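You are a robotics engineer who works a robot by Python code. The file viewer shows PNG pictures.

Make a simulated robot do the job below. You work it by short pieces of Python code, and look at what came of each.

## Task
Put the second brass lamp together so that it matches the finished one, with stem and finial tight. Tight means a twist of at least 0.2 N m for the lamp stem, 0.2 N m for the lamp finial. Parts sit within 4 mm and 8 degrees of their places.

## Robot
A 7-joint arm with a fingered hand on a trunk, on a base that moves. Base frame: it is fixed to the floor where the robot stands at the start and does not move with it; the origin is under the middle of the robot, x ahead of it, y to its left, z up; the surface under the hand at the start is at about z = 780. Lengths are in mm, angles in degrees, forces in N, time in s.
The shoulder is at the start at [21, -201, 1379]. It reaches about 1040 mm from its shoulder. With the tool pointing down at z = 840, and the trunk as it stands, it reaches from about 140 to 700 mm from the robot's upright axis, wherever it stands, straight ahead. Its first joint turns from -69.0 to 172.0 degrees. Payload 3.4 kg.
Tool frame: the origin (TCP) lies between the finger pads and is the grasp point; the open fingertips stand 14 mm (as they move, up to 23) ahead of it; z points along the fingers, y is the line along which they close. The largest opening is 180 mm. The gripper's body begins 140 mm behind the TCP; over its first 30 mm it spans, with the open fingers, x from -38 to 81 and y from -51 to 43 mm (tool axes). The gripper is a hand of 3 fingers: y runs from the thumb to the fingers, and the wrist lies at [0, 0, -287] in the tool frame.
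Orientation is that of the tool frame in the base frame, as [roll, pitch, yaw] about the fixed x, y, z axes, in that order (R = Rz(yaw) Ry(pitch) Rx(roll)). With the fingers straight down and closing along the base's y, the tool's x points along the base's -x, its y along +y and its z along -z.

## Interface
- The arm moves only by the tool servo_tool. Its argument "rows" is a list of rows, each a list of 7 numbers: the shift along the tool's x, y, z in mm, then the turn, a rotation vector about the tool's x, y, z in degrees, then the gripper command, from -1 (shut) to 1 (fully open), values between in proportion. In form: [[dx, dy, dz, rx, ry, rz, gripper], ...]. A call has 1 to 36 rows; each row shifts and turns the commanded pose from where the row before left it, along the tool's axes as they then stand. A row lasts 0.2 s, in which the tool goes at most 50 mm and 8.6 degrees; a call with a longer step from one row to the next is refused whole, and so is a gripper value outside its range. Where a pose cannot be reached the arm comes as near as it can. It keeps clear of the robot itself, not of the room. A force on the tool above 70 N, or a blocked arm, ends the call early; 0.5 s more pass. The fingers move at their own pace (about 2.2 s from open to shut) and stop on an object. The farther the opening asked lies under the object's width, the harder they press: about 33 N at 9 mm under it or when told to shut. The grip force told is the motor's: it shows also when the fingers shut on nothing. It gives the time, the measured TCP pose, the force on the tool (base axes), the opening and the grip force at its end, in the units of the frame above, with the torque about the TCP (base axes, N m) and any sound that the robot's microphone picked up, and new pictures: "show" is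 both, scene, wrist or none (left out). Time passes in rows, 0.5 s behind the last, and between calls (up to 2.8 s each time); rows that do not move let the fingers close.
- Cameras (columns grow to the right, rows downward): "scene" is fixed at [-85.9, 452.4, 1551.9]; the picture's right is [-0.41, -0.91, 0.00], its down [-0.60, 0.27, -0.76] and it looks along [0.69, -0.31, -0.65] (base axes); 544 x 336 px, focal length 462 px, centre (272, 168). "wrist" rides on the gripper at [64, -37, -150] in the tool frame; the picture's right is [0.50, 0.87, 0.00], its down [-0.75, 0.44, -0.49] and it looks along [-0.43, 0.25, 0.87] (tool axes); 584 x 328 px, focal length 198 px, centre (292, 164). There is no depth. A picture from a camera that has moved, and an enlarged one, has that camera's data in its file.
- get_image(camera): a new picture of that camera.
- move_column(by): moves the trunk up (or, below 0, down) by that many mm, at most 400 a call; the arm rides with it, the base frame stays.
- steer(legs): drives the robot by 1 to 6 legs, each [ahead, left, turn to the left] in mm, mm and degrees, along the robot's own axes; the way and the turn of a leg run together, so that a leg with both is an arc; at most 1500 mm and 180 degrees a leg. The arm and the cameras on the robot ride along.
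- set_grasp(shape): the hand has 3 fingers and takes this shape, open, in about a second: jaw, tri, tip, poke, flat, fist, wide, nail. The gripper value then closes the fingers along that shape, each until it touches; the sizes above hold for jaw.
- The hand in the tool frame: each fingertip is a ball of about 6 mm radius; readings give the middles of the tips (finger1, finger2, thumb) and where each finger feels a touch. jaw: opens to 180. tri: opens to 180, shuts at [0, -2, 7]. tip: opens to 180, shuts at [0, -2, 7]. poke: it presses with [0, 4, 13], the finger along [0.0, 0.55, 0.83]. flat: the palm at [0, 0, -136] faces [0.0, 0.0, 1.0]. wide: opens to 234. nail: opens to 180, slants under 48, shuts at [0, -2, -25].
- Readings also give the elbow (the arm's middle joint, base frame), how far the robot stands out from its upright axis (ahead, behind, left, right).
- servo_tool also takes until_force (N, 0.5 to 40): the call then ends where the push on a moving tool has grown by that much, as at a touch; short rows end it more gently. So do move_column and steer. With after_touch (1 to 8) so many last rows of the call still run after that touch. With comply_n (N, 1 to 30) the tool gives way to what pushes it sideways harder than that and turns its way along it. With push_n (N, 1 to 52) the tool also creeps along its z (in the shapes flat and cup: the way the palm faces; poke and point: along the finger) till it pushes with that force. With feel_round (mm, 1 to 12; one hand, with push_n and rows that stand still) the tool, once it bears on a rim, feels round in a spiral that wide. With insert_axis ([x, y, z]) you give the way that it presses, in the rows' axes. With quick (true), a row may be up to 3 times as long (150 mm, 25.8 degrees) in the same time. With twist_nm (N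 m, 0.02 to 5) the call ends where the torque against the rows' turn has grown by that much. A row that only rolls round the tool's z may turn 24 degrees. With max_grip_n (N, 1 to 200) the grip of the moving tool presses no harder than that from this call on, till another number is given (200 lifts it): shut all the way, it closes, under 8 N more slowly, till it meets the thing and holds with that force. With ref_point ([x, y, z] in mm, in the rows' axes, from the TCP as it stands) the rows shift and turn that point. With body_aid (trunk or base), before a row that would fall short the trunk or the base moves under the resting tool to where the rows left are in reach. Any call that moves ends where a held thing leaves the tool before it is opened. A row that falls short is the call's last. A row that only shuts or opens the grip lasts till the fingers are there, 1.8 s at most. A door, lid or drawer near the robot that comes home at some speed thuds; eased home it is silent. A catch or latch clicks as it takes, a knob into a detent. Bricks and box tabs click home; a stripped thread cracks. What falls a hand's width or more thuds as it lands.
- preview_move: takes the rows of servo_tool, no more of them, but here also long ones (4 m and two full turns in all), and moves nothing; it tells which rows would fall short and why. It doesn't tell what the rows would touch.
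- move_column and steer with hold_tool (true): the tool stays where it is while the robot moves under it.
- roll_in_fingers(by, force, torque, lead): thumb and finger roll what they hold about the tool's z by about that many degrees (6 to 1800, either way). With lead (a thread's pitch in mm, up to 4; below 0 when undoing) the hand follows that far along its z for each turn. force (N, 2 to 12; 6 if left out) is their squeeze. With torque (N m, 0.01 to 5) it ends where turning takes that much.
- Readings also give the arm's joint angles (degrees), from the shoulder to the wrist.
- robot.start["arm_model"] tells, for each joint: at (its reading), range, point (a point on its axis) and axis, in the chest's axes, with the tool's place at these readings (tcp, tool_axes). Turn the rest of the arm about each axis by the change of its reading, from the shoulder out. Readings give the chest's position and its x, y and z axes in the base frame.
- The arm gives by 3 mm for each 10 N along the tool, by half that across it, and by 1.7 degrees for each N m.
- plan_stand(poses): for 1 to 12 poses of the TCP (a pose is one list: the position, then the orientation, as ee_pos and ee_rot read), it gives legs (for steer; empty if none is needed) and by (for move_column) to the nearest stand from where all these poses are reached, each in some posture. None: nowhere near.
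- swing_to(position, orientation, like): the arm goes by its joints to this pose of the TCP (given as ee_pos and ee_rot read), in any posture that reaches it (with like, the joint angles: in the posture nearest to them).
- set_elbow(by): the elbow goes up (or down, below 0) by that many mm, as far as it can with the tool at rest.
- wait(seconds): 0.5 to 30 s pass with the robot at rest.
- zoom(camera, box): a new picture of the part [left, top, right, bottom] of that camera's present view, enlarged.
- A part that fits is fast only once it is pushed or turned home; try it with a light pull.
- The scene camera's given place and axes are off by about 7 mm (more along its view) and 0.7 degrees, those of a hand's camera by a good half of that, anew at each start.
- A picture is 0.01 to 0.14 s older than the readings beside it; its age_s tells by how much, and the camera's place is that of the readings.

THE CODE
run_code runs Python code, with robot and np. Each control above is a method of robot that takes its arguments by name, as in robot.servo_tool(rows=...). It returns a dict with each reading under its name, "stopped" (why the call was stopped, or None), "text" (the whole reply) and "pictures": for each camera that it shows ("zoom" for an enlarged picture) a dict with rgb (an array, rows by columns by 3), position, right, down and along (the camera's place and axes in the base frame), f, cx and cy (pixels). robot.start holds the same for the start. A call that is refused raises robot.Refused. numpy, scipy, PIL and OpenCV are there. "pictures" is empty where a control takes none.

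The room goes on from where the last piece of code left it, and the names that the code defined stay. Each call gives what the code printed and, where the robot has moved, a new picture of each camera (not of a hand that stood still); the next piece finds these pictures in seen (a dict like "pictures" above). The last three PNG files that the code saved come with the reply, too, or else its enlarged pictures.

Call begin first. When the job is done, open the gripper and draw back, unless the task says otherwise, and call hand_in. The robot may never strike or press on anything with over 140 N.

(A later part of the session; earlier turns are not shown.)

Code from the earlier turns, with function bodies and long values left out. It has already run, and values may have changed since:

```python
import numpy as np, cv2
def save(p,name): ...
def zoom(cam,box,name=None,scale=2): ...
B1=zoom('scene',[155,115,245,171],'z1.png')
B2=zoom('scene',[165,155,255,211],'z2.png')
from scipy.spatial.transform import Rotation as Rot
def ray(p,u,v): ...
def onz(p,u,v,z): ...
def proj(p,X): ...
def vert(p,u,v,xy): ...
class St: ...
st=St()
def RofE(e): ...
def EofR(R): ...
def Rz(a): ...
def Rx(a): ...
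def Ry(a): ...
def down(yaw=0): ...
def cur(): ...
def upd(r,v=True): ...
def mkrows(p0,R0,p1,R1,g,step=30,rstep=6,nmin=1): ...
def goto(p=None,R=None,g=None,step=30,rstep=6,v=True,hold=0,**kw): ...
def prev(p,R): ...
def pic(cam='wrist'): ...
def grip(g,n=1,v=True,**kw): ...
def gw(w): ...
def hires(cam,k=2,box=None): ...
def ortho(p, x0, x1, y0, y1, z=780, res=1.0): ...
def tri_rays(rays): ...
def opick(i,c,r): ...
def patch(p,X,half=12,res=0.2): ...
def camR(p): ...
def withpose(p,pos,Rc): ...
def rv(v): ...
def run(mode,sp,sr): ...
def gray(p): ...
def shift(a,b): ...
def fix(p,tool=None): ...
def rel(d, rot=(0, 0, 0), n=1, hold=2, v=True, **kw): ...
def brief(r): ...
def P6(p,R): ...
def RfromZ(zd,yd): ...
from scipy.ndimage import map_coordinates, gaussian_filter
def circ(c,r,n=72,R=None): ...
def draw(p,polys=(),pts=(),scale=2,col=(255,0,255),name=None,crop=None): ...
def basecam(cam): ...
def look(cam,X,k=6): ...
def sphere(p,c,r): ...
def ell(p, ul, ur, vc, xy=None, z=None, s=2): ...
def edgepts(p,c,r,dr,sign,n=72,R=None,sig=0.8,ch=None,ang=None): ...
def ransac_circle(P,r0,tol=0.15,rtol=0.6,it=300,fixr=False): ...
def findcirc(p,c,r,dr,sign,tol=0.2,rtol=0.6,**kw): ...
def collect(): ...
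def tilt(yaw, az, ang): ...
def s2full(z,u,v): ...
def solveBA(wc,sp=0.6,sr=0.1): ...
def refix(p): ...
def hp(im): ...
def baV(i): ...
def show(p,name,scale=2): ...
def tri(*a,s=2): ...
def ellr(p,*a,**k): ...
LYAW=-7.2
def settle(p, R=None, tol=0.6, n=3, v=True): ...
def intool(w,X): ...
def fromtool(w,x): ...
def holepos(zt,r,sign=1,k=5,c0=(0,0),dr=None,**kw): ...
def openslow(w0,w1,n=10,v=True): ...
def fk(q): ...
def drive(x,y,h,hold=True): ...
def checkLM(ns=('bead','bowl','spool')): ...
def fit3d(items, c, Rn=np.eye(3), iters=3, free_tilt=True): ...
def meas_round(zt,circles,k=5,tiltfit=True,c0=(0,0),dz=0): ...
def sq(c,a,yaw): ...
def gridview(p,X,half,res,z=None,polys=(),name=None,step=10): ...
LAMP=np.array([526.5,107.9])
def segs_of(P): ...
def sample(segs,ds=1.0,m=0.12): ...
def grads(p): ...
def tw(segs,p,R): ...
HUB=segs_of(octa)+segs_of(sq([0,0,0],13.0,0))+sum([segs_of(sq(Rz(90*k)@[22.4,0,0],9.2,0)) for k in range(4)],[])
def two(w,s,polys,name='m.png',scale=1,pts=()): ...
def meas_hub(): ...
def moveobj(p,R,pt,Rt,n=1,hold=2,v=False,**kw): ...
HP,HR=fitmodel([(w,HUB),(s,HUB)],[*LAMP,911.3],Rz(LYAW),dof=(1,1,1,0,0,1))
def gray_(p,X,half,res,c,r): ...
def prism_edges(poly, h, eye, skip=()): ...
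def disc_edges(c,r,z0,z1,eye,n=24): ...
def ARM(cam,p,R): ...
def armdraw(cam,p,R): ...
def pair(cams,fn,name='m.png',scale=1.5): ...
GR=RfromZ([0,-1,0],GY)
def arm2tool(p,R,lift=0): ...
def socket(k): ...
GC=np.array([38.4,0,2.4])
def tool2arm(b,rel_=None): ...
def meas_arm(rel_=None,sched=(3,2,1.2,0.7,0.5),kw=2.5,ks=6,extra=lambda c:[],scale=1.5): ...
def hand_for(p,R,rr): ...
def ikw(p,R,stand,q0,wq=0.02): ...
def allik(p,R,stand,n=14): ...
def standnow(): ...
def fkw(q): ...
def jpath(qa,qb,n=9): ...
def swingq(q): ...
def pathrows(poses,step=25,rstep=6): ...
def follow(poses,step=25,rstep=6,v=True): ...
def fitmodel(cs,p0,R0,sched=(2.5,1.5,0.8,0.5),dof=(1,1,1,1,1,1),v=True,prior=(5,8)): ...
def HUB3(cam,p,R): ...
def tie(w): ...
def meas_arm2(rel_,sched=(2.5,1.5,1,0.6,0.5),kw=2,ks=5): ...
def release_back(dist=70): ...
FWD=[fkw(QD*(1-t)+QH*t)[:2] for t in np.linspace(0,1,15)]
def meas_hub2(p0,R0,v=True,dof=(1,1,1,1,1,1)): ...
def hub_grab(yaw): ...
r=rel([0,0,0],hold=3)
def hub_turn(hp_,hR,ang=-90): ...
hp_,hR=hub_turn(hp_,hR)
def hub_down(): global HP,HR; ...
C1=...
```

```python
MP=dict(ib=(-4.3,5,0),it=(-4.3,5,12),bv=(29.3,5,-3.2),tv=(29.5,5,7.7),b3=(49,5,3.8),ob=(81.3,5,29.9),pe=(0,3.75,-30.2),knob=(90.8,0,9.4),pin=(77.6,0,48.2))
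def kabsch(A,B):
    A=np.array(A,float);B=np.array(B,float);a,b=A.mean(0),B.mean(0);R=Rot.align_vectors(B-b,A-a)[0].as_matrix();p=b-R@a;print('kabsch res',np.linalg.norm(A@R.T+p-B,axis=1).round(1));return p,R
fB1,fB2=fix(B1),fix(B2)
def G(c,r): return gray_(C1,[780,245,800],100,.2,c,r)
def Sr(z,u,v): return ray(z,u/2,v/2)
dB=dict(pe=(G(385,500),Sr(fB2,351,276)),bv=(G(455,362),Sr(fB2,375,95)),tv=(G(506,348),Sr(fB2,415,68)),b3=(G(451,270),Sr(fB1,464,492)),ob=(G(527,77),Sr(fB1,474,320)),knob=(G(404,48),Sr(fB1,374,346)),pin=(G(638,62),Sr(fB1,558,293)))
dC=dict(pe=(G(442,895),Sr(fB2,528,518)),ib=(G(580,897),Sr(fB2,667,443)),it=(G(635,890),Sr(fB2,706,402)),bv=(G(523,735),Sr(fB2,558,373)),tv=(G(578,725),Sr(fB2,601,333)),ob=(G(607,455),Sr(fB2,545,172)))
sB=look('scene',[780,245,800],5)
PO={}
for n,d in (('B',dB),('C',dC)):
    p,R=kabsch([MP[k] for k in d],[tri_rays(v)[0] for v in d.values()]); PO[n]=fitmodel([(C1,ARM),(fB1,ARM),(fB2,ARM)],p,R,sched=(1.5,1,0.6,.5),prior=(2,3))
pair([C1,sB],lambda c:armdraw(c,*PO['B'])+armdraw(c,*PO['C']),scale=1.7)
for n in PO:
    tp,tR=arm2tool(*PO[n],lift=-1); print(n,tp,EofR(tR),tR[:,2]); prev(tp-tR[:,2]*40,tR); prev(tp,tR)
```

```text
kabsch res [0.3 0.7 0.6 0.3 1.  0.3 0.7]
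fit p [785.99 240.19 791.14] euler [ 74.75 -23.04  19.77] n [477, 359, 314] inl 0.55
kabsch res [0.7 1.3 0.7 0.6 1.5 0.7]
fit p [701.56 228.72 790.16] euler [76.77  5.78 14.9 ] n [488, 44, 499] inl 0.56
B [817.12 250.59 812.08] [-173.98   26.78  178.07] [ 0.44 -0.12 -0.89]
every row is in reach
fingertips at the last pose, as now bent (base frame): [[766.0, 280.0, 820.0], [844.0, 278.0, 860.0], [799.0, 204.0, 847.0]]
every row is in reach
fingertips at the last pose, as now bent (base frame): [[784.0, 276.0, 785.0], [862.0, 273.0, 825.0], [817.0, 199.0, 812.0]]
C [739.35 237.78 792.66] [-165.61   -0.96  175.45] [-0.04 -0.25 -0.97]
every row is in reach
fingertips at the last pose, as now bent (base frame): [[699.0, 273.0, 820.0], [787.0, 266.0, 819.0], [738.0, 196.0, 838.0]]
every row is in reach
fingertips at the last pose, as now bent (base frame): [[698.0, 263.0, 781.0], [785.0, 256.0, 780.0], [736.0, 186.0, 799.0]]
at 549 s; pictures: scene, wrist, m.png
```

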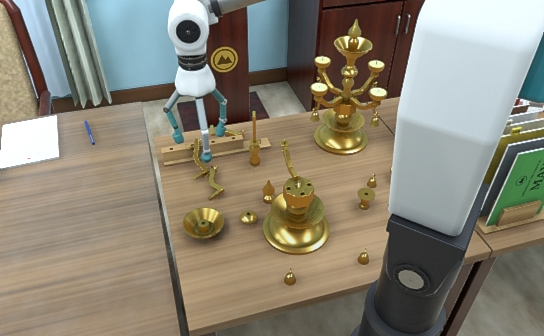

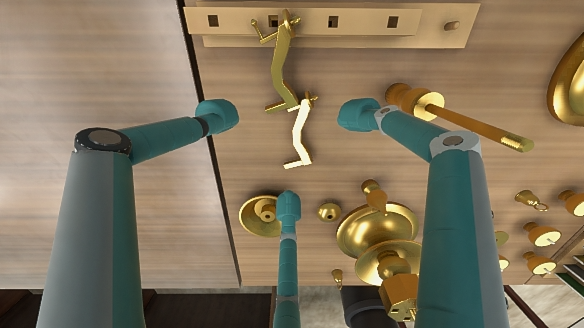

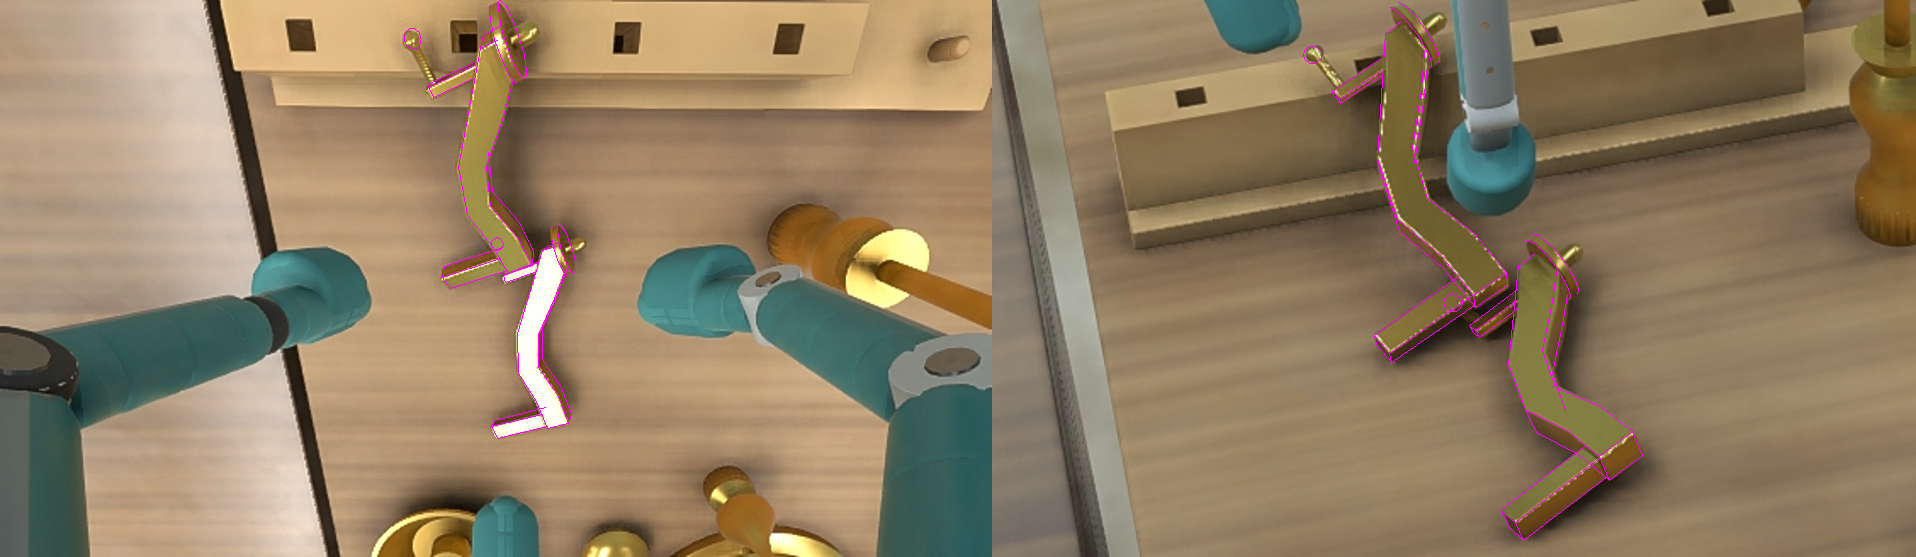

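```python
tp,tR=arm2tool(*PO['B'],lift=-1.5)
qn=np.array(st.last['joint angles']); print(qn)
for j7 in (165,-150):
    q0=qn.copy(); q0[6]=j7; q,e,m,pts=ikw(tp,tR,standnow(),q0); print(q.round(0),e,m,pts[3])
    q,e,m,pts=ikw(arm2tool(*PO['C'])[0],arm2tool(*PO['C'])[1],standnow(),q0); print(' C',q.round(0),e,m,pts[3])
```

```text
[  73.1   43.3  -92.1   79.4 -100.4   74.4   20. ]
[  45.   31.  -60.   79. -155.   85.  171.] 0.00867259230204211 1.3445924805744767 [ 631.09  -60.99 1148.15]
 C [  55.   27.  -73.   60. -120.   88.  162.] 0.0059948395126183315 10.09491574675053 [ 652.07  -16.24 1184.65]
[  80.   26. -121.   74. -120.   62. -165.] 0.006531380700544339 7.221248188615874 [ 692.57   18.19 1304.74]
 C [  84.   23. -132.   72.  -90.   58. -172.] 35.99092315824474 1.1019096746167634e-10 [ 690.41   40.2  1323.69]
at 549 s; pictures: none, as the robot has not moved
```

```python
for stand in [(30,90,35,1300),(30,90,35,1200),(90,90,35,1300),(90,140,35,1250),(60,200,35,1250),(120,90,35,1250)]:
    for n in 'BC':
        t,Rr=arm2tool(*PO[n]); q0=qn.copy(); q0[6]=150; q,e,m,pts=ikw(t,Rr,stand,q0); print(stand,n,q.round(0),round(e,1),round(m),pts[3].round(0))
```

```text
(30, 90, 35, 1300) B [  65.   30.  -72.   53. -137.   73.  156.] 0.0 16 [ 522.  -17. 1165.]
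(30, 90, 35, 1300) C [  70.   17.  -73.   21. -116.   86.  134.] 0.0 19 [ 505.   72. 1180.]
(30, 90, 35, 1200) B [  79.   35.  -87.   61. -123.   78.  159.] 0.0 13 [ 544.  -33. 1143.]
(30, 90, 35, 1200) C [  85.   24. -106.   36.  -86.   88.  141.] 0.0 27 [ 534.   39. 1162.]
(90, 90, 35, 1300) B [  58.   33.  -66.   69. -143.   82.  162.] 0.0 10 [ 573.  -48. 1138.]
(90, 90, 35, 1300) C [  76.   26. -102.   46.  -93.   81.  151.] 0.0 21 [ 589.   21. 1209.]
(90, 140, 35, 1250) B [  60.   43.  -65.   80. -139.   86.  162.] 0.0 10 [ 582.  -54. 1114.]
(90, 140, 35, 1250) C [  85.   35. -112.   60.  -86.   80.  154.] 0.0 18 [ 607.   14. 1214.]
(60, 200, 35, 1250) B [  60.   50.  -67.   80. -135.   81.  159.] 0.0 13 [ 550.  -39. 1130.]
(60, 200, 35, 1250) C [  84.   42. -109.   60.  -89.   80.  149.] 0.0 23 [ 577.   29. 1210.]
(120, 90, 35, 1250) B [  61.   37.  -66.   79. -141.   90.  166.] 0.0 6 [ 611.  -63. 1106.]
(120, 90, 35, 1250) C [  83.   30. -106.   59.  -89.   83.  159.] 0.0 13 [ 632.   -3. 1199.]
at 549 s; pictures: none, as the robot has not moved
```

```python
goto([720,280,980],down(100),g=gw(32),v=False)
drive(40,90,35)
r=upd(robot.move_column(by=-100,hold_tool=True)); print(r['elbow'],r['joint angles'],r['chest position'])
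goto([730,280,940],down(30)); print(st.last['joint angles'],st.last['elbow'])
prev(tp-tR[:,2]*90,tR)
goto(tp-tR[:,2]*90,tR); print(st.last['joint angles'],st.last['elbow'])
goto(tp-tR[:,2]*30,tR,step=15,hold=2); settle(tp-tR[:,2]*30,tR); print(st.last['joint angles'],st.last['elbow'])
w=look('wrist',tp,2.5); s=look('scene',tp,6)
pB,RB=fitmodel([(w,ARM),(s,ARM)],*PO['B'],dof=(1,1,1,0,0,0),prior=(1,1)); pair([w,s],lambda c:armdraw(c,pB,RB))
```

```text
t 554.8 p [718.6, 280.5, 979.9] e [-179.7, 0.0, -79.7] F [-0.5, 0.5, -0.3] T [-0.02, 0.01, -0.01] w 32.8 g 0.1 | 
[40.8, 99.3, 35.1] [79.1, 36.0, -86.6, 58.6, -96.4, 82.5, 47.6] [551.4, -32.2, 1319.6] [733.0, 268.0, 262.0, 476.0]
t 557.0 p [719.8, 279.6, 980.4] e [-179.6, 0.0, -79.7] F [0.6, -0.2, -0.9] T [0.0, -0.01, 0.0] w 32.8 g 0.0 | 
[563.4, -42.7, 1262.6] [88.0, 38.1, -84.8, 63.1, -94.1, 91.4, 49.6] [52.7, 97.1, 1277.8]
t 559.9 p [729.6, 280.1, 938.6] e [180.0, -0.1, -150.0] F [0.5, 1.0, 0.4] T [0.0, 0.01, -0.02] w 32.8 g 0.1 | 
[84.0, 36.8, -83.8, 59.5, -96.2, 88.8, 117.5] [561.4, -36.0, 1240.4]
every row is in reach
fingertips at the last pose, as now bent (base frame): [[763.0, 272.0, 877.0], [797.0, 271.0, 894.0], [777.0, 239.0, 888.0]]
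t 562.0 p [776.4, 261.5, 893.1] e [-174.0, 26.7, 178.2] F [-0.4, 0.0, 0.6] T [-0.03, 0.03, 0.01] w 32.8 g 0.1 | 
[82.6, 37.6, -90.6, 74.0, -122.8, 81.9, 168.9] [562.4, -42.3, 1230.3]
t 563.5 p [804.1, 255.2, 837.0] e [-174.0, 26.7, 178.2] F [0.56, 0.05, -0.42] T [-0.01, 0.02, -0.02] w 32.8 g 0.0 | 
tcp [803.7  255.31 837.53] err [ 0.32 -1.18  0.74]
[78.3, 35.3, -91.4, 65.1, -124.6, 74.7, 165.8] [552.5, -26.8, 1207.9]
fit p [784.81 240.67 792.13] euler [ 74.75 -23.04  19.77] n [439, 450] inl 0.5
at 566 s; pictures: scene, wrist, m.png
```

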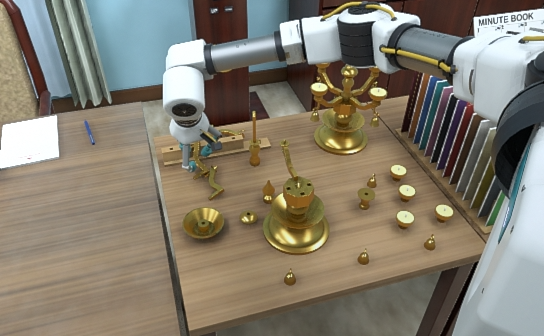

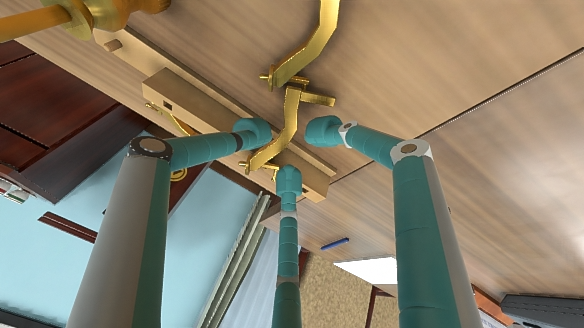

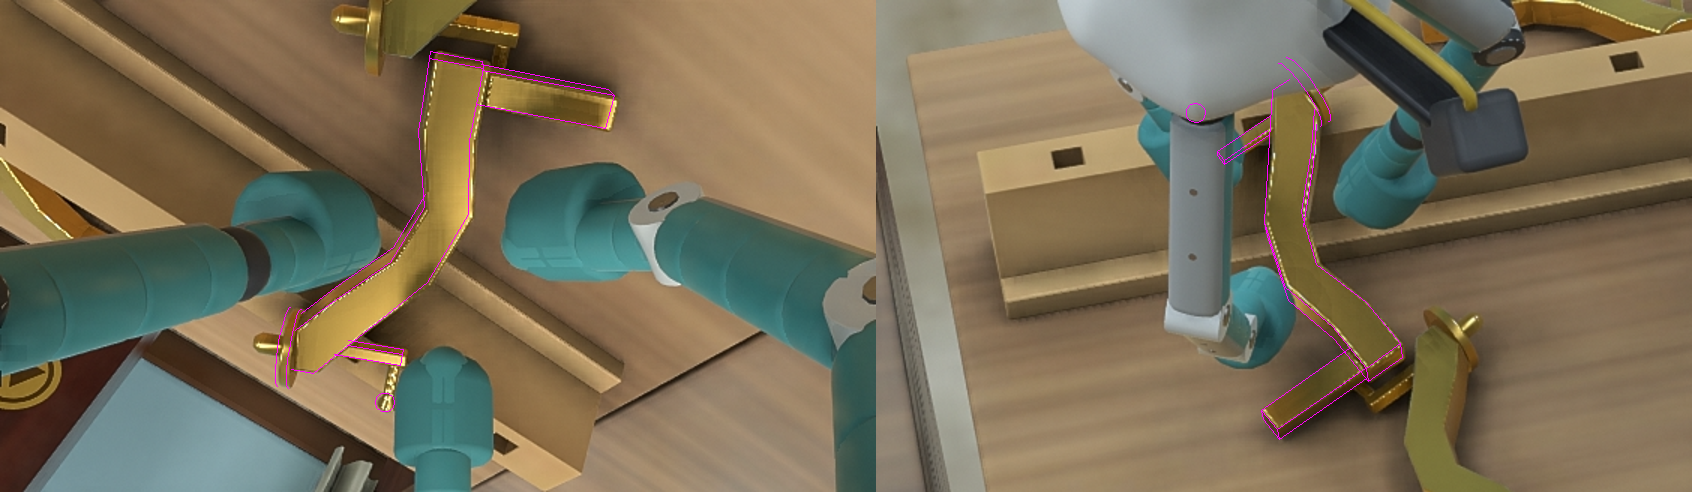

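```python
tp,tR=arm2tool((pB+PO['B'][0])/2,RB,lift=-1.5)
r=goto(tp-tR[:,2]*5,tR,step=4,until_force=2.5); settle(tp-tR[:,2]*4,tR)
r=rel(tR[:,2]*4,n=4,hold=2); print(basecam('wrist')['tcp'],tp)
r=grip(gw(21),2); r=grip(-1,5,max_grip_n=22); print(r['fingertips'])
r=rel(-tR[:,2]*12+[0,0,10],n=6,hold=3); print(r['fingertips'])
r=goto(cur()[0]+[-25,0,90],step=15,hold=2)
r=goto([720,280,960],down(25),step=15,hold=2); print(r['joint angles'])
ap,aR,arel,w,s=meas_arm()
```

```text
t 567.3 p [815.0, 250.4, 816.5] e [-174.2, 27.0, 177.9] F [-0.2, -0.3, -0.3] T [0.0, 0.01, 0.0] w 32.8 g 0.1 | 
tcp [814.91 251.05 815.38] err [0.07 0.2  0.3 ]
t 569.9 p [817.8, 249.5, 812.1] e [-173.7, 26.7, 178.0] F [0.24, -0.52, 0.1] T [0.0, -0.01, -0.02] w 32.8 g 0.0 | 
[817.26 250.   812.43] [816.76 250.77 812.13]
t 571.4 p [817.7, 249.5, 812.1] e [-173.7, 26.7, 178.0] F [-0.09, -0.03, -0.04] T [0.0, -0.01, -0.03] w 19.9 g 0.1 | 
t 573.6 p [817.8, 249.6, 811.9] e [-173.7, 26.7, 178.0] F [-0.08, 0.07, 0.11] T [-0.02, 0.0, 0.0] w 14.8 g 21.7 | touch: [[3.4, 2.5, 4.5], [-2.9, 1.6, 4.7], [0.8, -11.1, 5.9]]
[[4.9, 3.5, 4.9], [-4.3, 4.0, 4.1], [0.5, -13.7, 7.3]]
t 575.6 p [811.0, 251.3, 833.3] e [-173.8, 26.7, 178.0] F [-0.23, -0.47, -1.31] T [0.04, 0.02, 0.03] w 14.7 g 21.4 | touch: [[4.0, -0.4, 5.4], [-2.9, -0.6, 5.4], [0.4, -12.3, 6.1]]
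[[5.6, 2.6, 5.5], [-4.3, 3.2, 4.5], [-0.1, -15.1, 6.4]]
t 577.7 p [785.9, 250.7, 922.8] e [-173.8, 26.7, 178.0] F [-0.27, -0.11, -1.34] T [0.06, -0.01, -0.01] w 15.2 g 22.5 | touch: [[4.1, 0.4, 4.9], [-3.0, -0.5, 4.9], [-0.4, -12.5, 6.2]]
t 579.7 p [721.5, 281.3, 959.1] e [-180.0, 0.0, -154.7] F [-0.05, 0.23, -1.02] T [0.0, 0.02, 0.0] w 15.2 g 22.2 | touch: [[4.1, 0.7, 6.0], [-3.3, 1.2, 5.2], [0.3, -11.5, 6.0]]
[85.5, 37.5, -83.2, 62.0, -95.9, 90.7, 123.8]
fit p [696.18 254.98 950.94] euler [92.09 -0.29 43.9 ] n [418, 153] inl 0.58
  in hand: GC at [-3.89 -3.07  8.63] rot vs plan [-2.07  0.42  1.39]
at 580 s; pictures: scene, wrist, m.png
```

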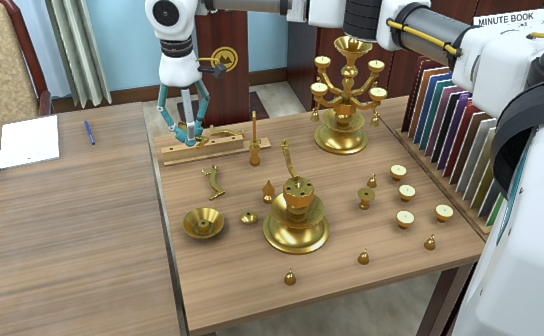

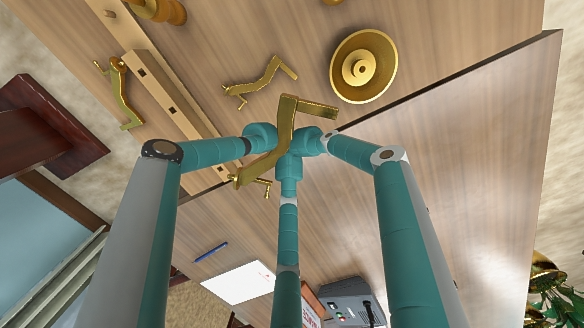

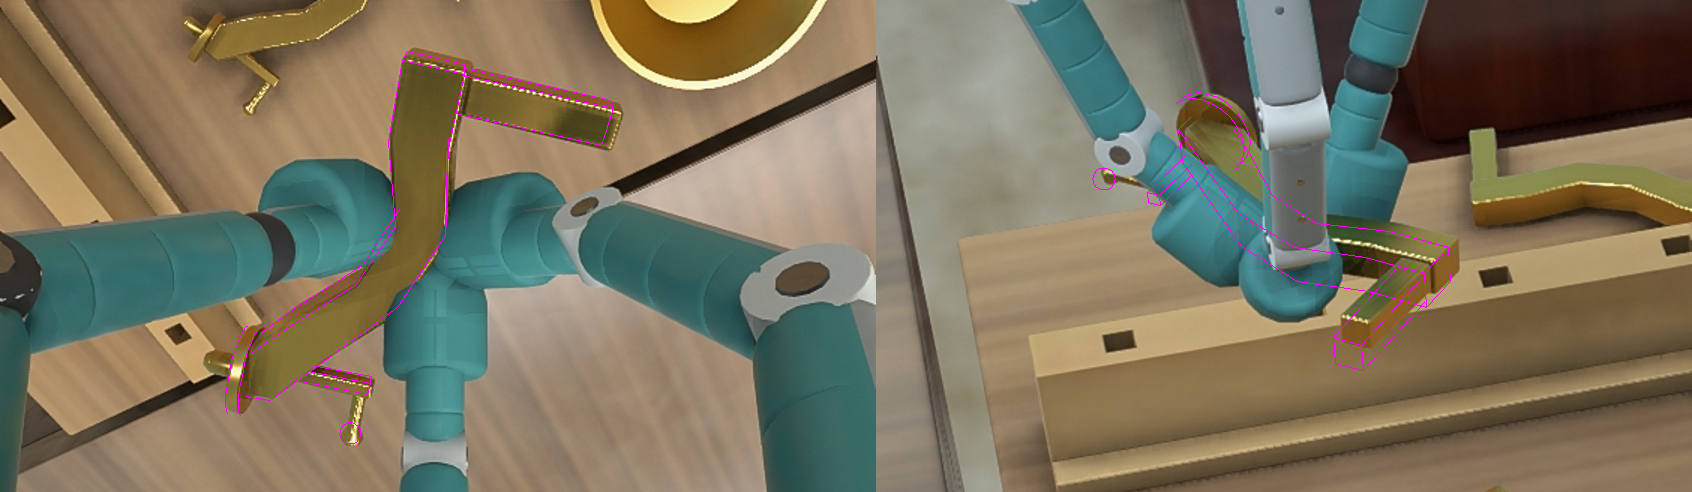

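```python
def to_level():
    goto([560,220,1040],down(63),step=25,v=False)
    dz=1380-st.last['chest position'][2]
    if abs(dz)>20: r=upd(robot.move_column(by=float(dz),hold_tool=True),False)
    goto([500,200,1040],down(63),step=25,v=False)
    if st.last['robot x, y, heading'][0]>60: drive(30,90,35)
    drive(15,91,0)
    goto(*FWD[0],v=False)
    dz=1290-st.last['elbow'][2]
    if dz<-30: upd(robot.set_elbow(by=float(dz)),False)
    print(st.last['joint angles'],st.last['elbow'])
    print(robot.preview_move(rows=pathrows(FWD[1:],100,20))['text'].split('\n')[0])
to_level()
```

```text
t 591.6 p [500.3, 200.9, 1042.0] e [179.9, 0.2, -116.9] F [0.2, 0.1, -2.1] T [0.0, 0.03, -0.02] w 14.7 g 22.8 | touch: [[4.2, -0.4, 5.4], [-4.3, 0.1, 4.9], [-0.7, -12.0, 5.9]]
[11.5, 84.2, 0.0] [83.2, 9.6, -87.8, 81.5, -97.1, 89.8, 98.8] [417.5, -144.3, 1336.2] [595.0, 287.0, 271.0, 302.0]
[76.9, 10.8, -79.0, 92.0, -103.3, 99.2, 106.5] [413.6, -156.6, 1298.7]
every row is in reach
at 593 s; pictures: scene, wrist
```

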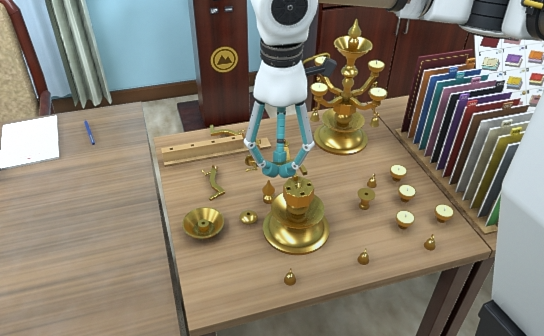

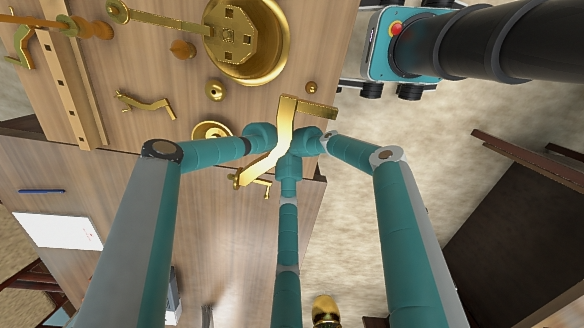

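```python
def edgescore(cs,p,R):
    tot=[]
    for cam,segs in cs:
        X,T=sample(segs(cam,p,R) if callable(segs) else segs); Xw=p+X@R.T; uv=proj(cam,Xw); t=proj(cam,Xw+T@R.T*0.1)-uv; t/=np.linalg.norm(t,axis=1)[:,None]+1e-9; n=np.c_[-t[:,1],t[:,0]]
        ss=np.array([-1.5,-0.5,0.5,1.5]); Q=uv[:,None]+n[:,None]*ss[None,:,None]
        vals=np.stack([map_coordinates(g,[Q[...,1]-.5,Q[...,0]-.5],order=1,mode='nearest') for g in grads(cam)],-1)
        teal=((vals[...,1]>1.5*vals[...,0])&(vals[...,2]>1.4*vals[...,0])).any(1)
        d=np.linalg.norm(np.diff(vals,axis=1),axis=2).max(1); tot.append(np.mean(np.minimum(d,15)*~teal)/15)
    return float(np.mean(tot))
def fitmulti(cs,p,R,pivot,n=10,sp_=2,sr_=4,seed=0,**kw):
    rg=np.random.default_rng(seed); best=[]
    for i in range(n):
        dR=rv(rg.normal(size=3)*sr_*(i>0)); c=p+R@pivot; R1=dR@R; p1=c-R1@pivot+rg.normal(size=3)*sp_*(i>0)
        a,b=fitmodel(cs,p1,R1,v=False,**kw); best.append((edgescore(cs,a,b),a,b))
    best.sort(key=lambda x:-x[0]); print('scores',[round(b[0],3) for b in best[:5]],'p',best[0][1],EofR(best[0][2])); return best[0][1:]
def meas_arm_multi(rel_=None,n=10):
    b=basecam('wrist'); p,R=tool2arm(b,rel_); c=p+R@[36,0,2]; w=look('wrist',c,2.5); s=look('scene',c,6)
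    p,R=fitmulti([(w,ARM),(s,ARM)],p,R,GC,n=n,sched=(3,2,1.2,0.7,0.5),prior=(3,5)); pair([w,s],lambda c:armdraw(c,p,R),name='z1.png')
    Rt=w['tool'][1]; rr=(Rt.T@(p-w['tcp']),Rt.T@R)
    print('  in hand: GC at',rr[0]+rr[1]@GC,'rot vs plan',Rot.from_matrix(rr[1]@GR).as_rotvec(degrees=True)); return rr
def hub_scene():
    global HP,HR
    s=look('scene',[*LAMP,900],6); HP,HR=fitmodel([(s,HUB3)],[*LAMP,911.3],Rz(LYAW),dof=(1,1,0,0,0,1),sched=(2,1.2,.7,.5))
arel=meas_arm_multi()
hub_scene()
follow(FWD[1:])
```

```text
scores [0.725, 0.724, 0.616, 0.615, 0.614] p [ 443.05  155.42 1052.7 ] [96.54  1.44 81.13]
  in hand: GC at [-2.23 -3.43  5.1 ] rot vs plan [-6.1   3.43  1.44]
fit p [527.01 107.18 911.3 ] euler [ 0.    0.   -7.63] n [626] inl 0.77
[376.6, 415.7, 1055.3] [55.0, 8.1, -71.7, 92.5, -102.8, 58.1, 59.7] [356.5, -136.7, 1167.1]  
[419.5, 487.6, 1166.5] [32.3, 5.4, -66.1, 93.2, -101.8, 10.9, 10.9] [251.8, -121.0, 1059.4]  
[518.8, 335.5, 1150.4] [-1.7, -5.5, -46.2, 95.2, -118.2, -20.6, -32.3] [46.3, -55.4, 995.1]  
[500.3, 189.5, 1066.4] [-4.0, -1.2, -56.6, 93.7, -98.1, -62.1, -70.7] [21.6, -79.2, 991.4]  
t 604.9 p [500.3, 189.5, 1066.4] e [-85.3, 19.6, -94.1] F [-1.1, 0.7, -1.1] T [0.0, 0.0, 0.01] w 13.7 g 21.6 | touch: [-, -, [-0.5, -9.8, 6.5]]
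at 605 s; pictures: scene, wrist, z1.png
```

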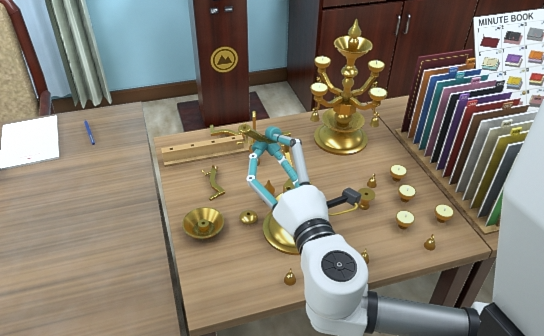

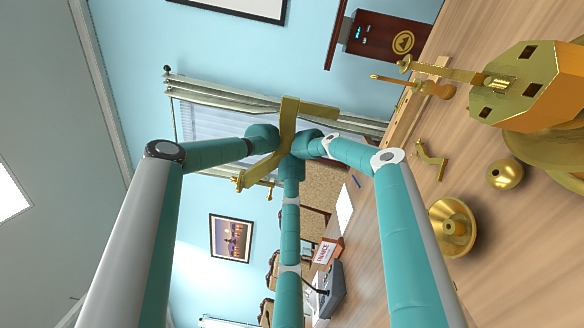

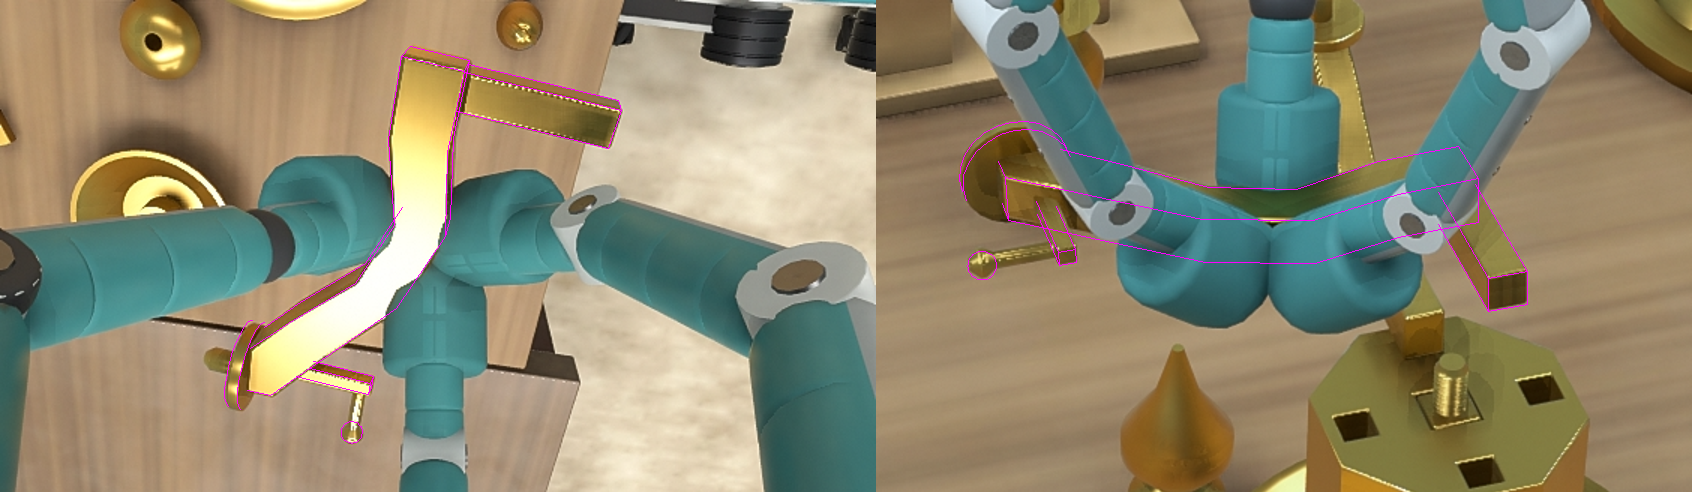

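```python
sp,sR=socket(1); tp,tR=hand_for(sp+[0,0,60],sR,arel)
goto(tp,tR,step=15,hold=2)
arel=meas_arm_multi(arel,n=6)
ap,aR,arel,w,s=meas_arm2(arel,sched=(1.5,1,.6,.5))
moveobj(ap,aR,sp+[0,0,37],sR,n=5)
for k in range(3):
    ap,aR,arel,w,s=meas_arm2(arel,sched=(1.5,1,.6,.5)); e=(ap+aR@[0,0,-30.2]-sp); e[2]=0
    if np.linalg.norm(e)<0.55: break
    rel(-e*0.7,v=False)
```

```text
t 606.8 p [529.5, 165.5, 969.4] e [-82.8, 18.6, -94.2] F [0.2, 0.33, -1.6] T [0.01, -0.04, 0.01] w 13.7 g 22.0 | touch: [-, -, [0.2, -9.7, 5.5]]
scores [0.653, 0.629, 0.619, 0.475, 0.385] p [531.67 128.75 968.8 ] [-2.49 -0.04 82.94]
  in hand: GC at [-2.61 -0.8   7.51] rot vs plan [-3.9   1.96  1.26]
  wrist tie [ 0.57 -1.25  0.57]
fit p [531.05 127.81 969.48] euler [-1.76  0.61 83.56] n [385, 323] inl 0.67
  in hand: GC at [-2.75 -0.6   5.88] rot vs plan [-4.81  1.57  0.66]  tip-socket [-1.72 -2.2  28.  ] rot [-1.77  0.59  1.19]
  wrist tie [ 0.1  -1.36  0.37]
fit p [530.11 130.35 948.32] euler [ 0.1   0.05 82.47] n [401, 311] inl 0.71
  in hand: GC at [-2.61 -0.82  5.63] rot vs plan [-4.88  1.51  0.68]  tip-socket [0.94 0.05 6.82] rot [0.1  0.05 0.1 ]
  wrist tie [ 0.05 -1.44  0.34]
fit p [530.19 130.32 948.11] euler [ 0.5   0.13 82.2 ] n [393, 319] inl 0.66
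  in hand: GC at [-2.71 -0.5   5.83] rot vs plan [-5.1  1.8  0.6]  tip-socket [0.88 0.18 6.61] rot [ 0.5   0.13 -0.17]
  wrist tie [ 0.03 -1.02  0.3 ]
fit p [530.24 129.58 947.84] euler [ 0.56  0.07 82.32] n [389, 313] inl 0.68
  in hand: GC at [-3.   -0.48  5.63] rot vs plan [-5.2   1.71  0.66]  tip-socket [0.18 0.07 6.35] rot [ 0.56  0.07 -0.06]
at 610 s; pictures: scene, wrist, z1.png, m.png
```

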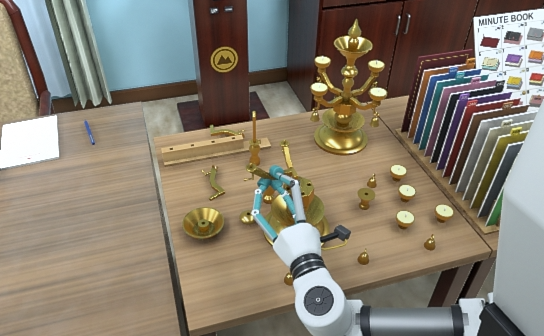

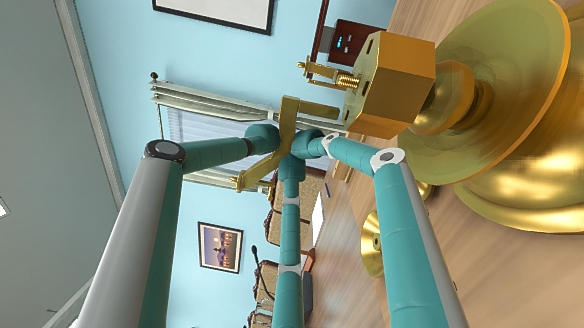

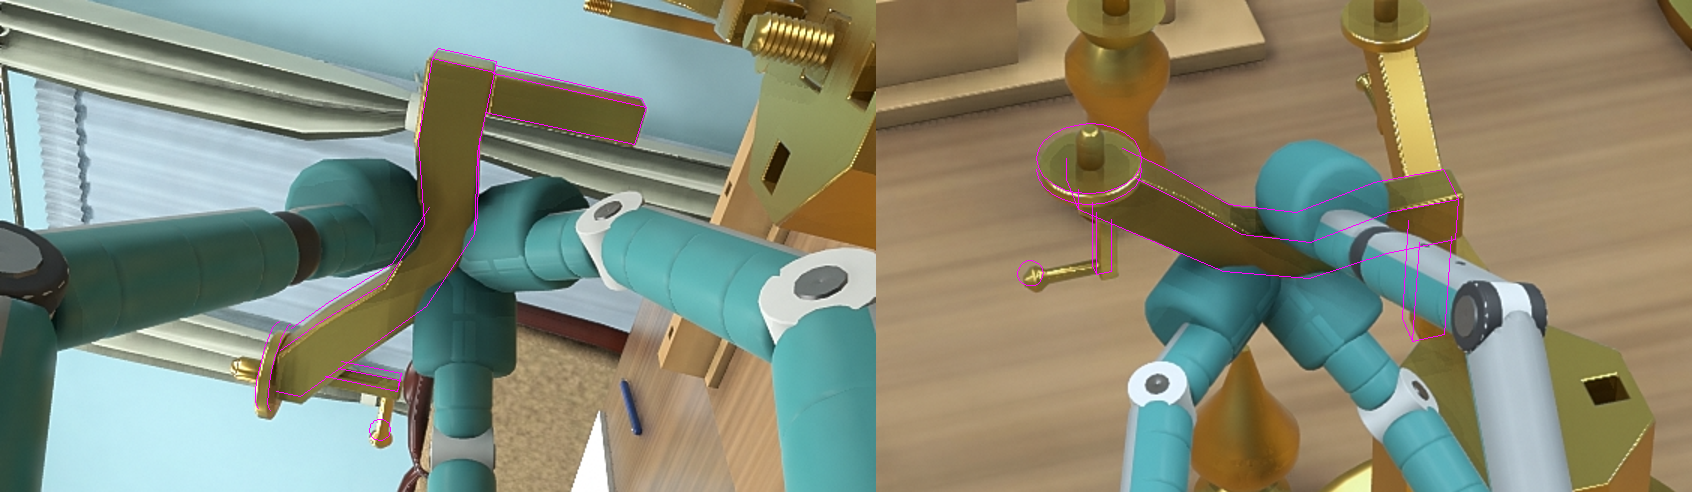

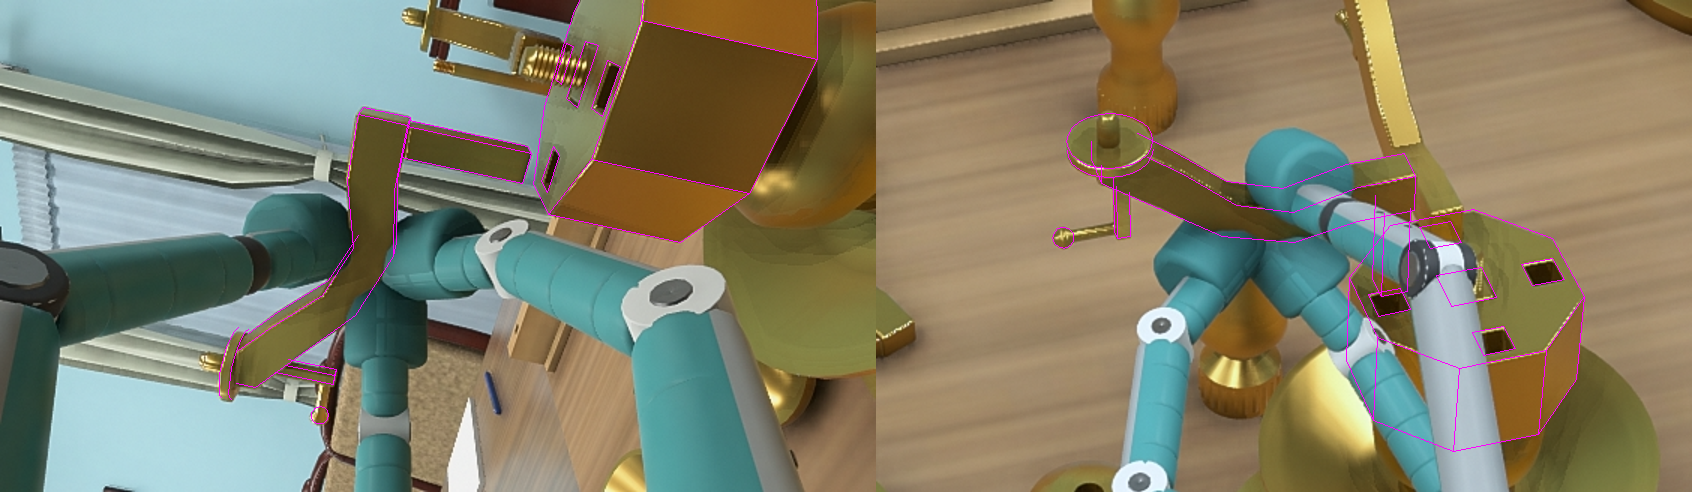

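```python
def insert_arm(maxit=7):
    global arel,ap,aR
    for k in range(maxit):
        rem=ap[2]-sp[2]; d=min(rem+1.5,11)
        r=rel([0,0,-d],n=int(np.ceil(d/1.1)),hold=0,until_force=3.5,v=False); stopped=bool(r['stopped']); r=rel([0,0,0],hold=3)
        ap,aR,arel,w,s=meas_arm2(arel,sched=(1.5,1,.6,.5)); rem=ap[2]-sp[2]; print('  remaining',rem,'stopped',stopped)
        if rem<1.3: return True
        if rem>28.5 and stopped: return False
        if stopped: moveobj(ap,aR,[sp[0],sp[1],ap[2]],sR@Ry(-0.7))
    return False
print(insert_arm())
```

```text
t 613.2 p [530.1, 165.1, 937.1] e [-84.7, 19.3, -96.0] F [-0.09, 0.17, -1.35] T [-0.02, 0.03, -0.02] w 13.7 g 22.8 | touch: [-, -, [0.1, -9.9, 5.6]]
  wrist tie [ 0.21 -0.01  0.43]
fit p [530.   128.96 936.81] euler [ 1.64 -0.63 82.79] n [384, 317] inl 0.57
  in hand: GC at [-2.45 -0.02  5.27] rot vs plan [-6.43  1.74  1.27]  tip-socket [-0.09  0.79 -4.68] rot [ 1.64 -0.62  0.43]
  remaining 25.509919899402917 stopped False
t 616.5 p [530.1, 167.0, 925.8] e [-84.7, 19.3, -96.0] F [0.0, 0.34, -1.24] T [-0.01, -0.01, 0.02] w 13.7 g 22.0 | touch: [-, -, [0.1, -10.1, 6.6]]
  wrist tie [ 0.21 -0.49  0.86]
fit p [530.04 129.13 925.58] euler [ 1.35 -0.68 82.37] n [373, 326] inl 0.57
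  in hand: GC at [-2.41 -0.49  5.34] rot vs plan [-6.02  2.05  1.31]  tip-socket [  0.11   0.62 -15.91] rot [ 1.35 -0.68  0.  ]
  remaining 14.278378263767195 stopped False
t 619.7 p [528.7, 165.8, 916.2] e [-84.7, 19.3, -96.0] F [0.37, 1.8, -0.72] T [-0.03, 0.01, -0.01] w 13.7 g 22.1 | touch: [-, -, [0.4, -10.2, 6.0]]
  wrist tie [ 0.17 -0.59  0.35]
fit p [529.62 128.6  915.96] euler [-0.15  0.35 81.48] n [325, 309] inl 0.59
  in hand: GC at [-2.41  0.04  7.  ] rot vs plan [-4.31  2.34  0.24]  tip-socket [ -1.02   0.18 -25.54] rot [-0.15  0.35 -0.89]
  remaining 4.656431529666861 stopped False
t 622.0 p [530.4, 165.8, 910.3] e [-84.6, 19.3, -95.9] F [0.12, 2.18, 3.24] T [-0.05, 0.04, 0.02] w 13.7 g 22.0 | touch: [-, -, [-0.4, -9.8, 6.4]]
  wrist tie [0.04 0.22 0.59]
fit p [530.14 128.92 911.63] euler [-0.37  0.53 81.97] n [349, 309] inl 0.57
  in hand: GC at [-2.31 -1.12  6.09] rot vs plan [-4.34  1.89  0.08]  tip-socket [ -0.72  -0.41 -29.86] rot [-0.37  0.53 -0.4 ]
  remaining 0.3332622480484133 stopped False
True
at 622 s; pictures: scene, wrist, m.png
```

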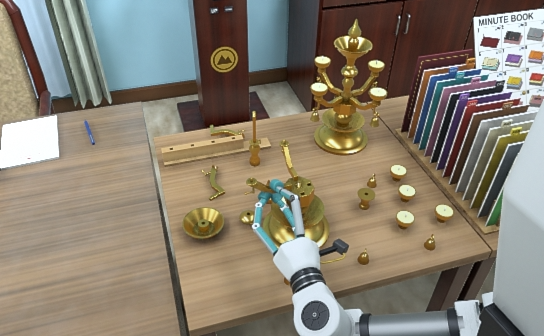

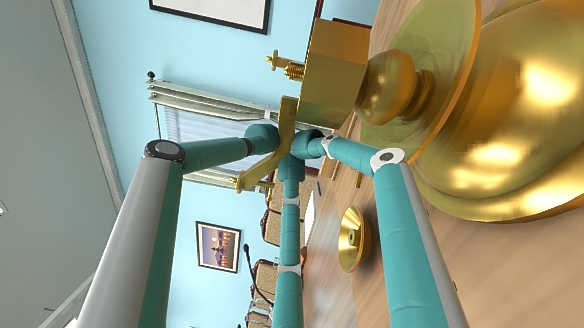

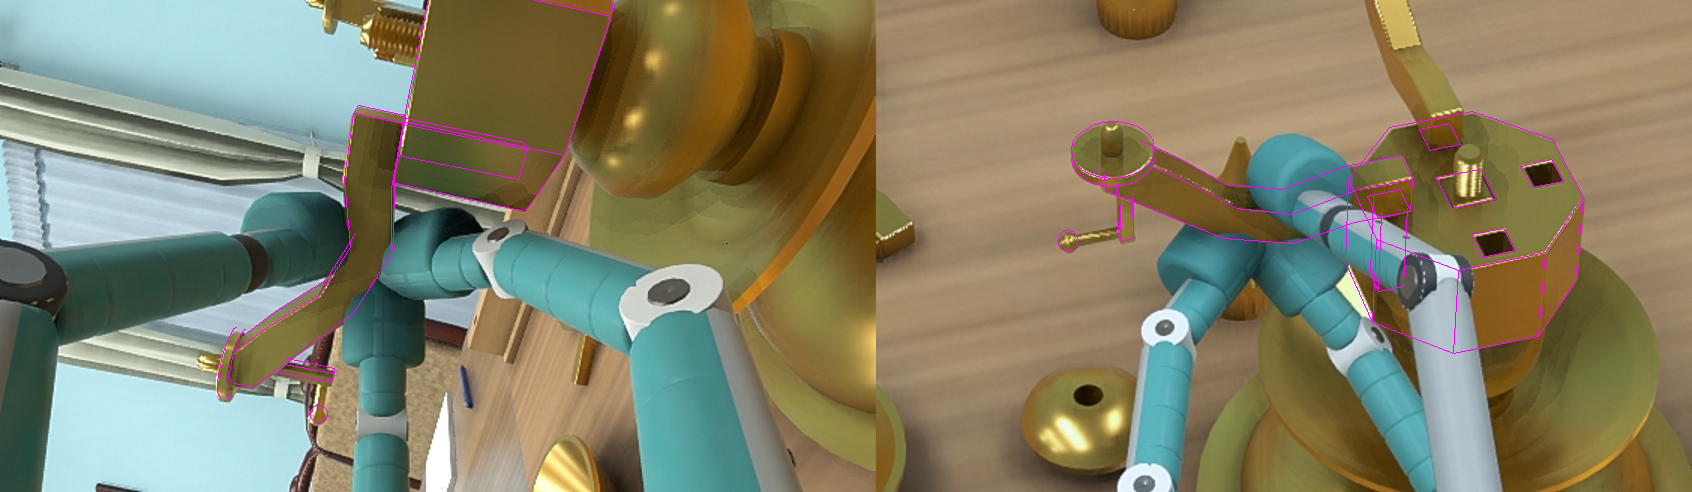

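```python
def to_down():
    release_back(); rel([0,0,50],n=3,v=False)
    goto([460,190,1070],step=25,v=False)
    follow(FWD[::-1],v=False); print(st.last['joint angles'],st.last['elbow'])
    dz=1340-st.last['elbow'][2]
    if dz<-30: upd(robot.set_elbow(by=float(dz)),False)
    print(st.last['joint angles'],st.last['elbow'])
to_down()
hub_grab(248)
r=rel([0,0,37],n=14,hold=0,until_force=16); r=rel([0,0,0],hold=3)
hp_,hR,w=meas_hub2(HP+[0,0,36],HR)
```

```text
t 625.8 p [530.2, 167.2, 912.5] e [-84.7, 19.3, -96.0] F [-0.36, 0.23, -0.07] T [0.04, -0.02, 0.01] w 26.9 g 0.1 | touch: [[37.1, 17.8, -9.9], -, -]
t 627.5 p [510.4, 168.3, 907.7] e [-84.7, 19.3, -96.0] F [-0.6, 0.3, 0.1] T [0.02, -0.01, 0.02] w 26.3 g 0.1 | 
t 629.1 p [460.3, 175.1, 903.7] e [-84.7, 19.3, -96.0] F [-0.33, -0.3, 0.46] T [0.01, 0.0, 0.0] w 26.3 g 0.2 | 
t 644.3 p [447.2, 192.9, 1055.2] e [-179.9, -0.6, -117.3] F [-0.6, 0.0, -0.8] T [0.03, 0.01, 0.03] w 26.3 g 0.0 | 
[128.1, -7.7, -144.2, 96.1, -37.1, 42.2, 86.0] [349.4, -42.8, 1590.2]
[85.4, 11.2, -90.0, 91.5, -95.0, 90.0, 107.8] [418.3, -155.6, 1353.6]
tcp [ 495.77  146.53 1036.92] err [  31.24  -39.34 -101.92]
fit p [526.21 107.56 912.27] euler [ 0.    0.   -7.03] n [542, 564] inl 0.55
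t 655.8 p [510.1, 142.1, 1025.2] e [-178.4, -6.1, 141.9] F [1.0, 0.3, -0.4] T [-0.02, -0.03, -0.04] w 73.4 g 0.1 | out of reach, approached as far as the arm can: row 8 (row 8: joint 3, 7 at its end (1 is at the shoulder); short by 5.0 mm and 3.0 degrees)
tcp [ 511.94  142.08 1023.03] err [  14.27  -34.53 -114.03]
t 661.2 p [512.2, 142.0, 1022.8] e [-178.5, -6.9, 140.1] F [0.05, -0.09, -0.1] T [0.02, 0.01, 0.02] w 0.1 g 30.1 | 
t 664.4 p [515.6, 140.5, 1047.3] e [-179.9, -8.0, 142.6] F [0.1, -0.4, -0.6] T [-0.01, -0.02, 0.01] w 0.1 g 30.1 | 
t 665.3 p [515.5, 140.6, 1047.3] e [-179.9, -8.0, 142.6] F [0.05, 0.15, 0.09] T [0.02, 0.03, 0.02] w 0.1 g 30.1 | 
fit p [527.13 106.42 943.48] euler [-0.73 -1.07 -7.8 ] n [291, 184] inl 0.58
at 665 s; pictures: scene, wrist, m.png
```

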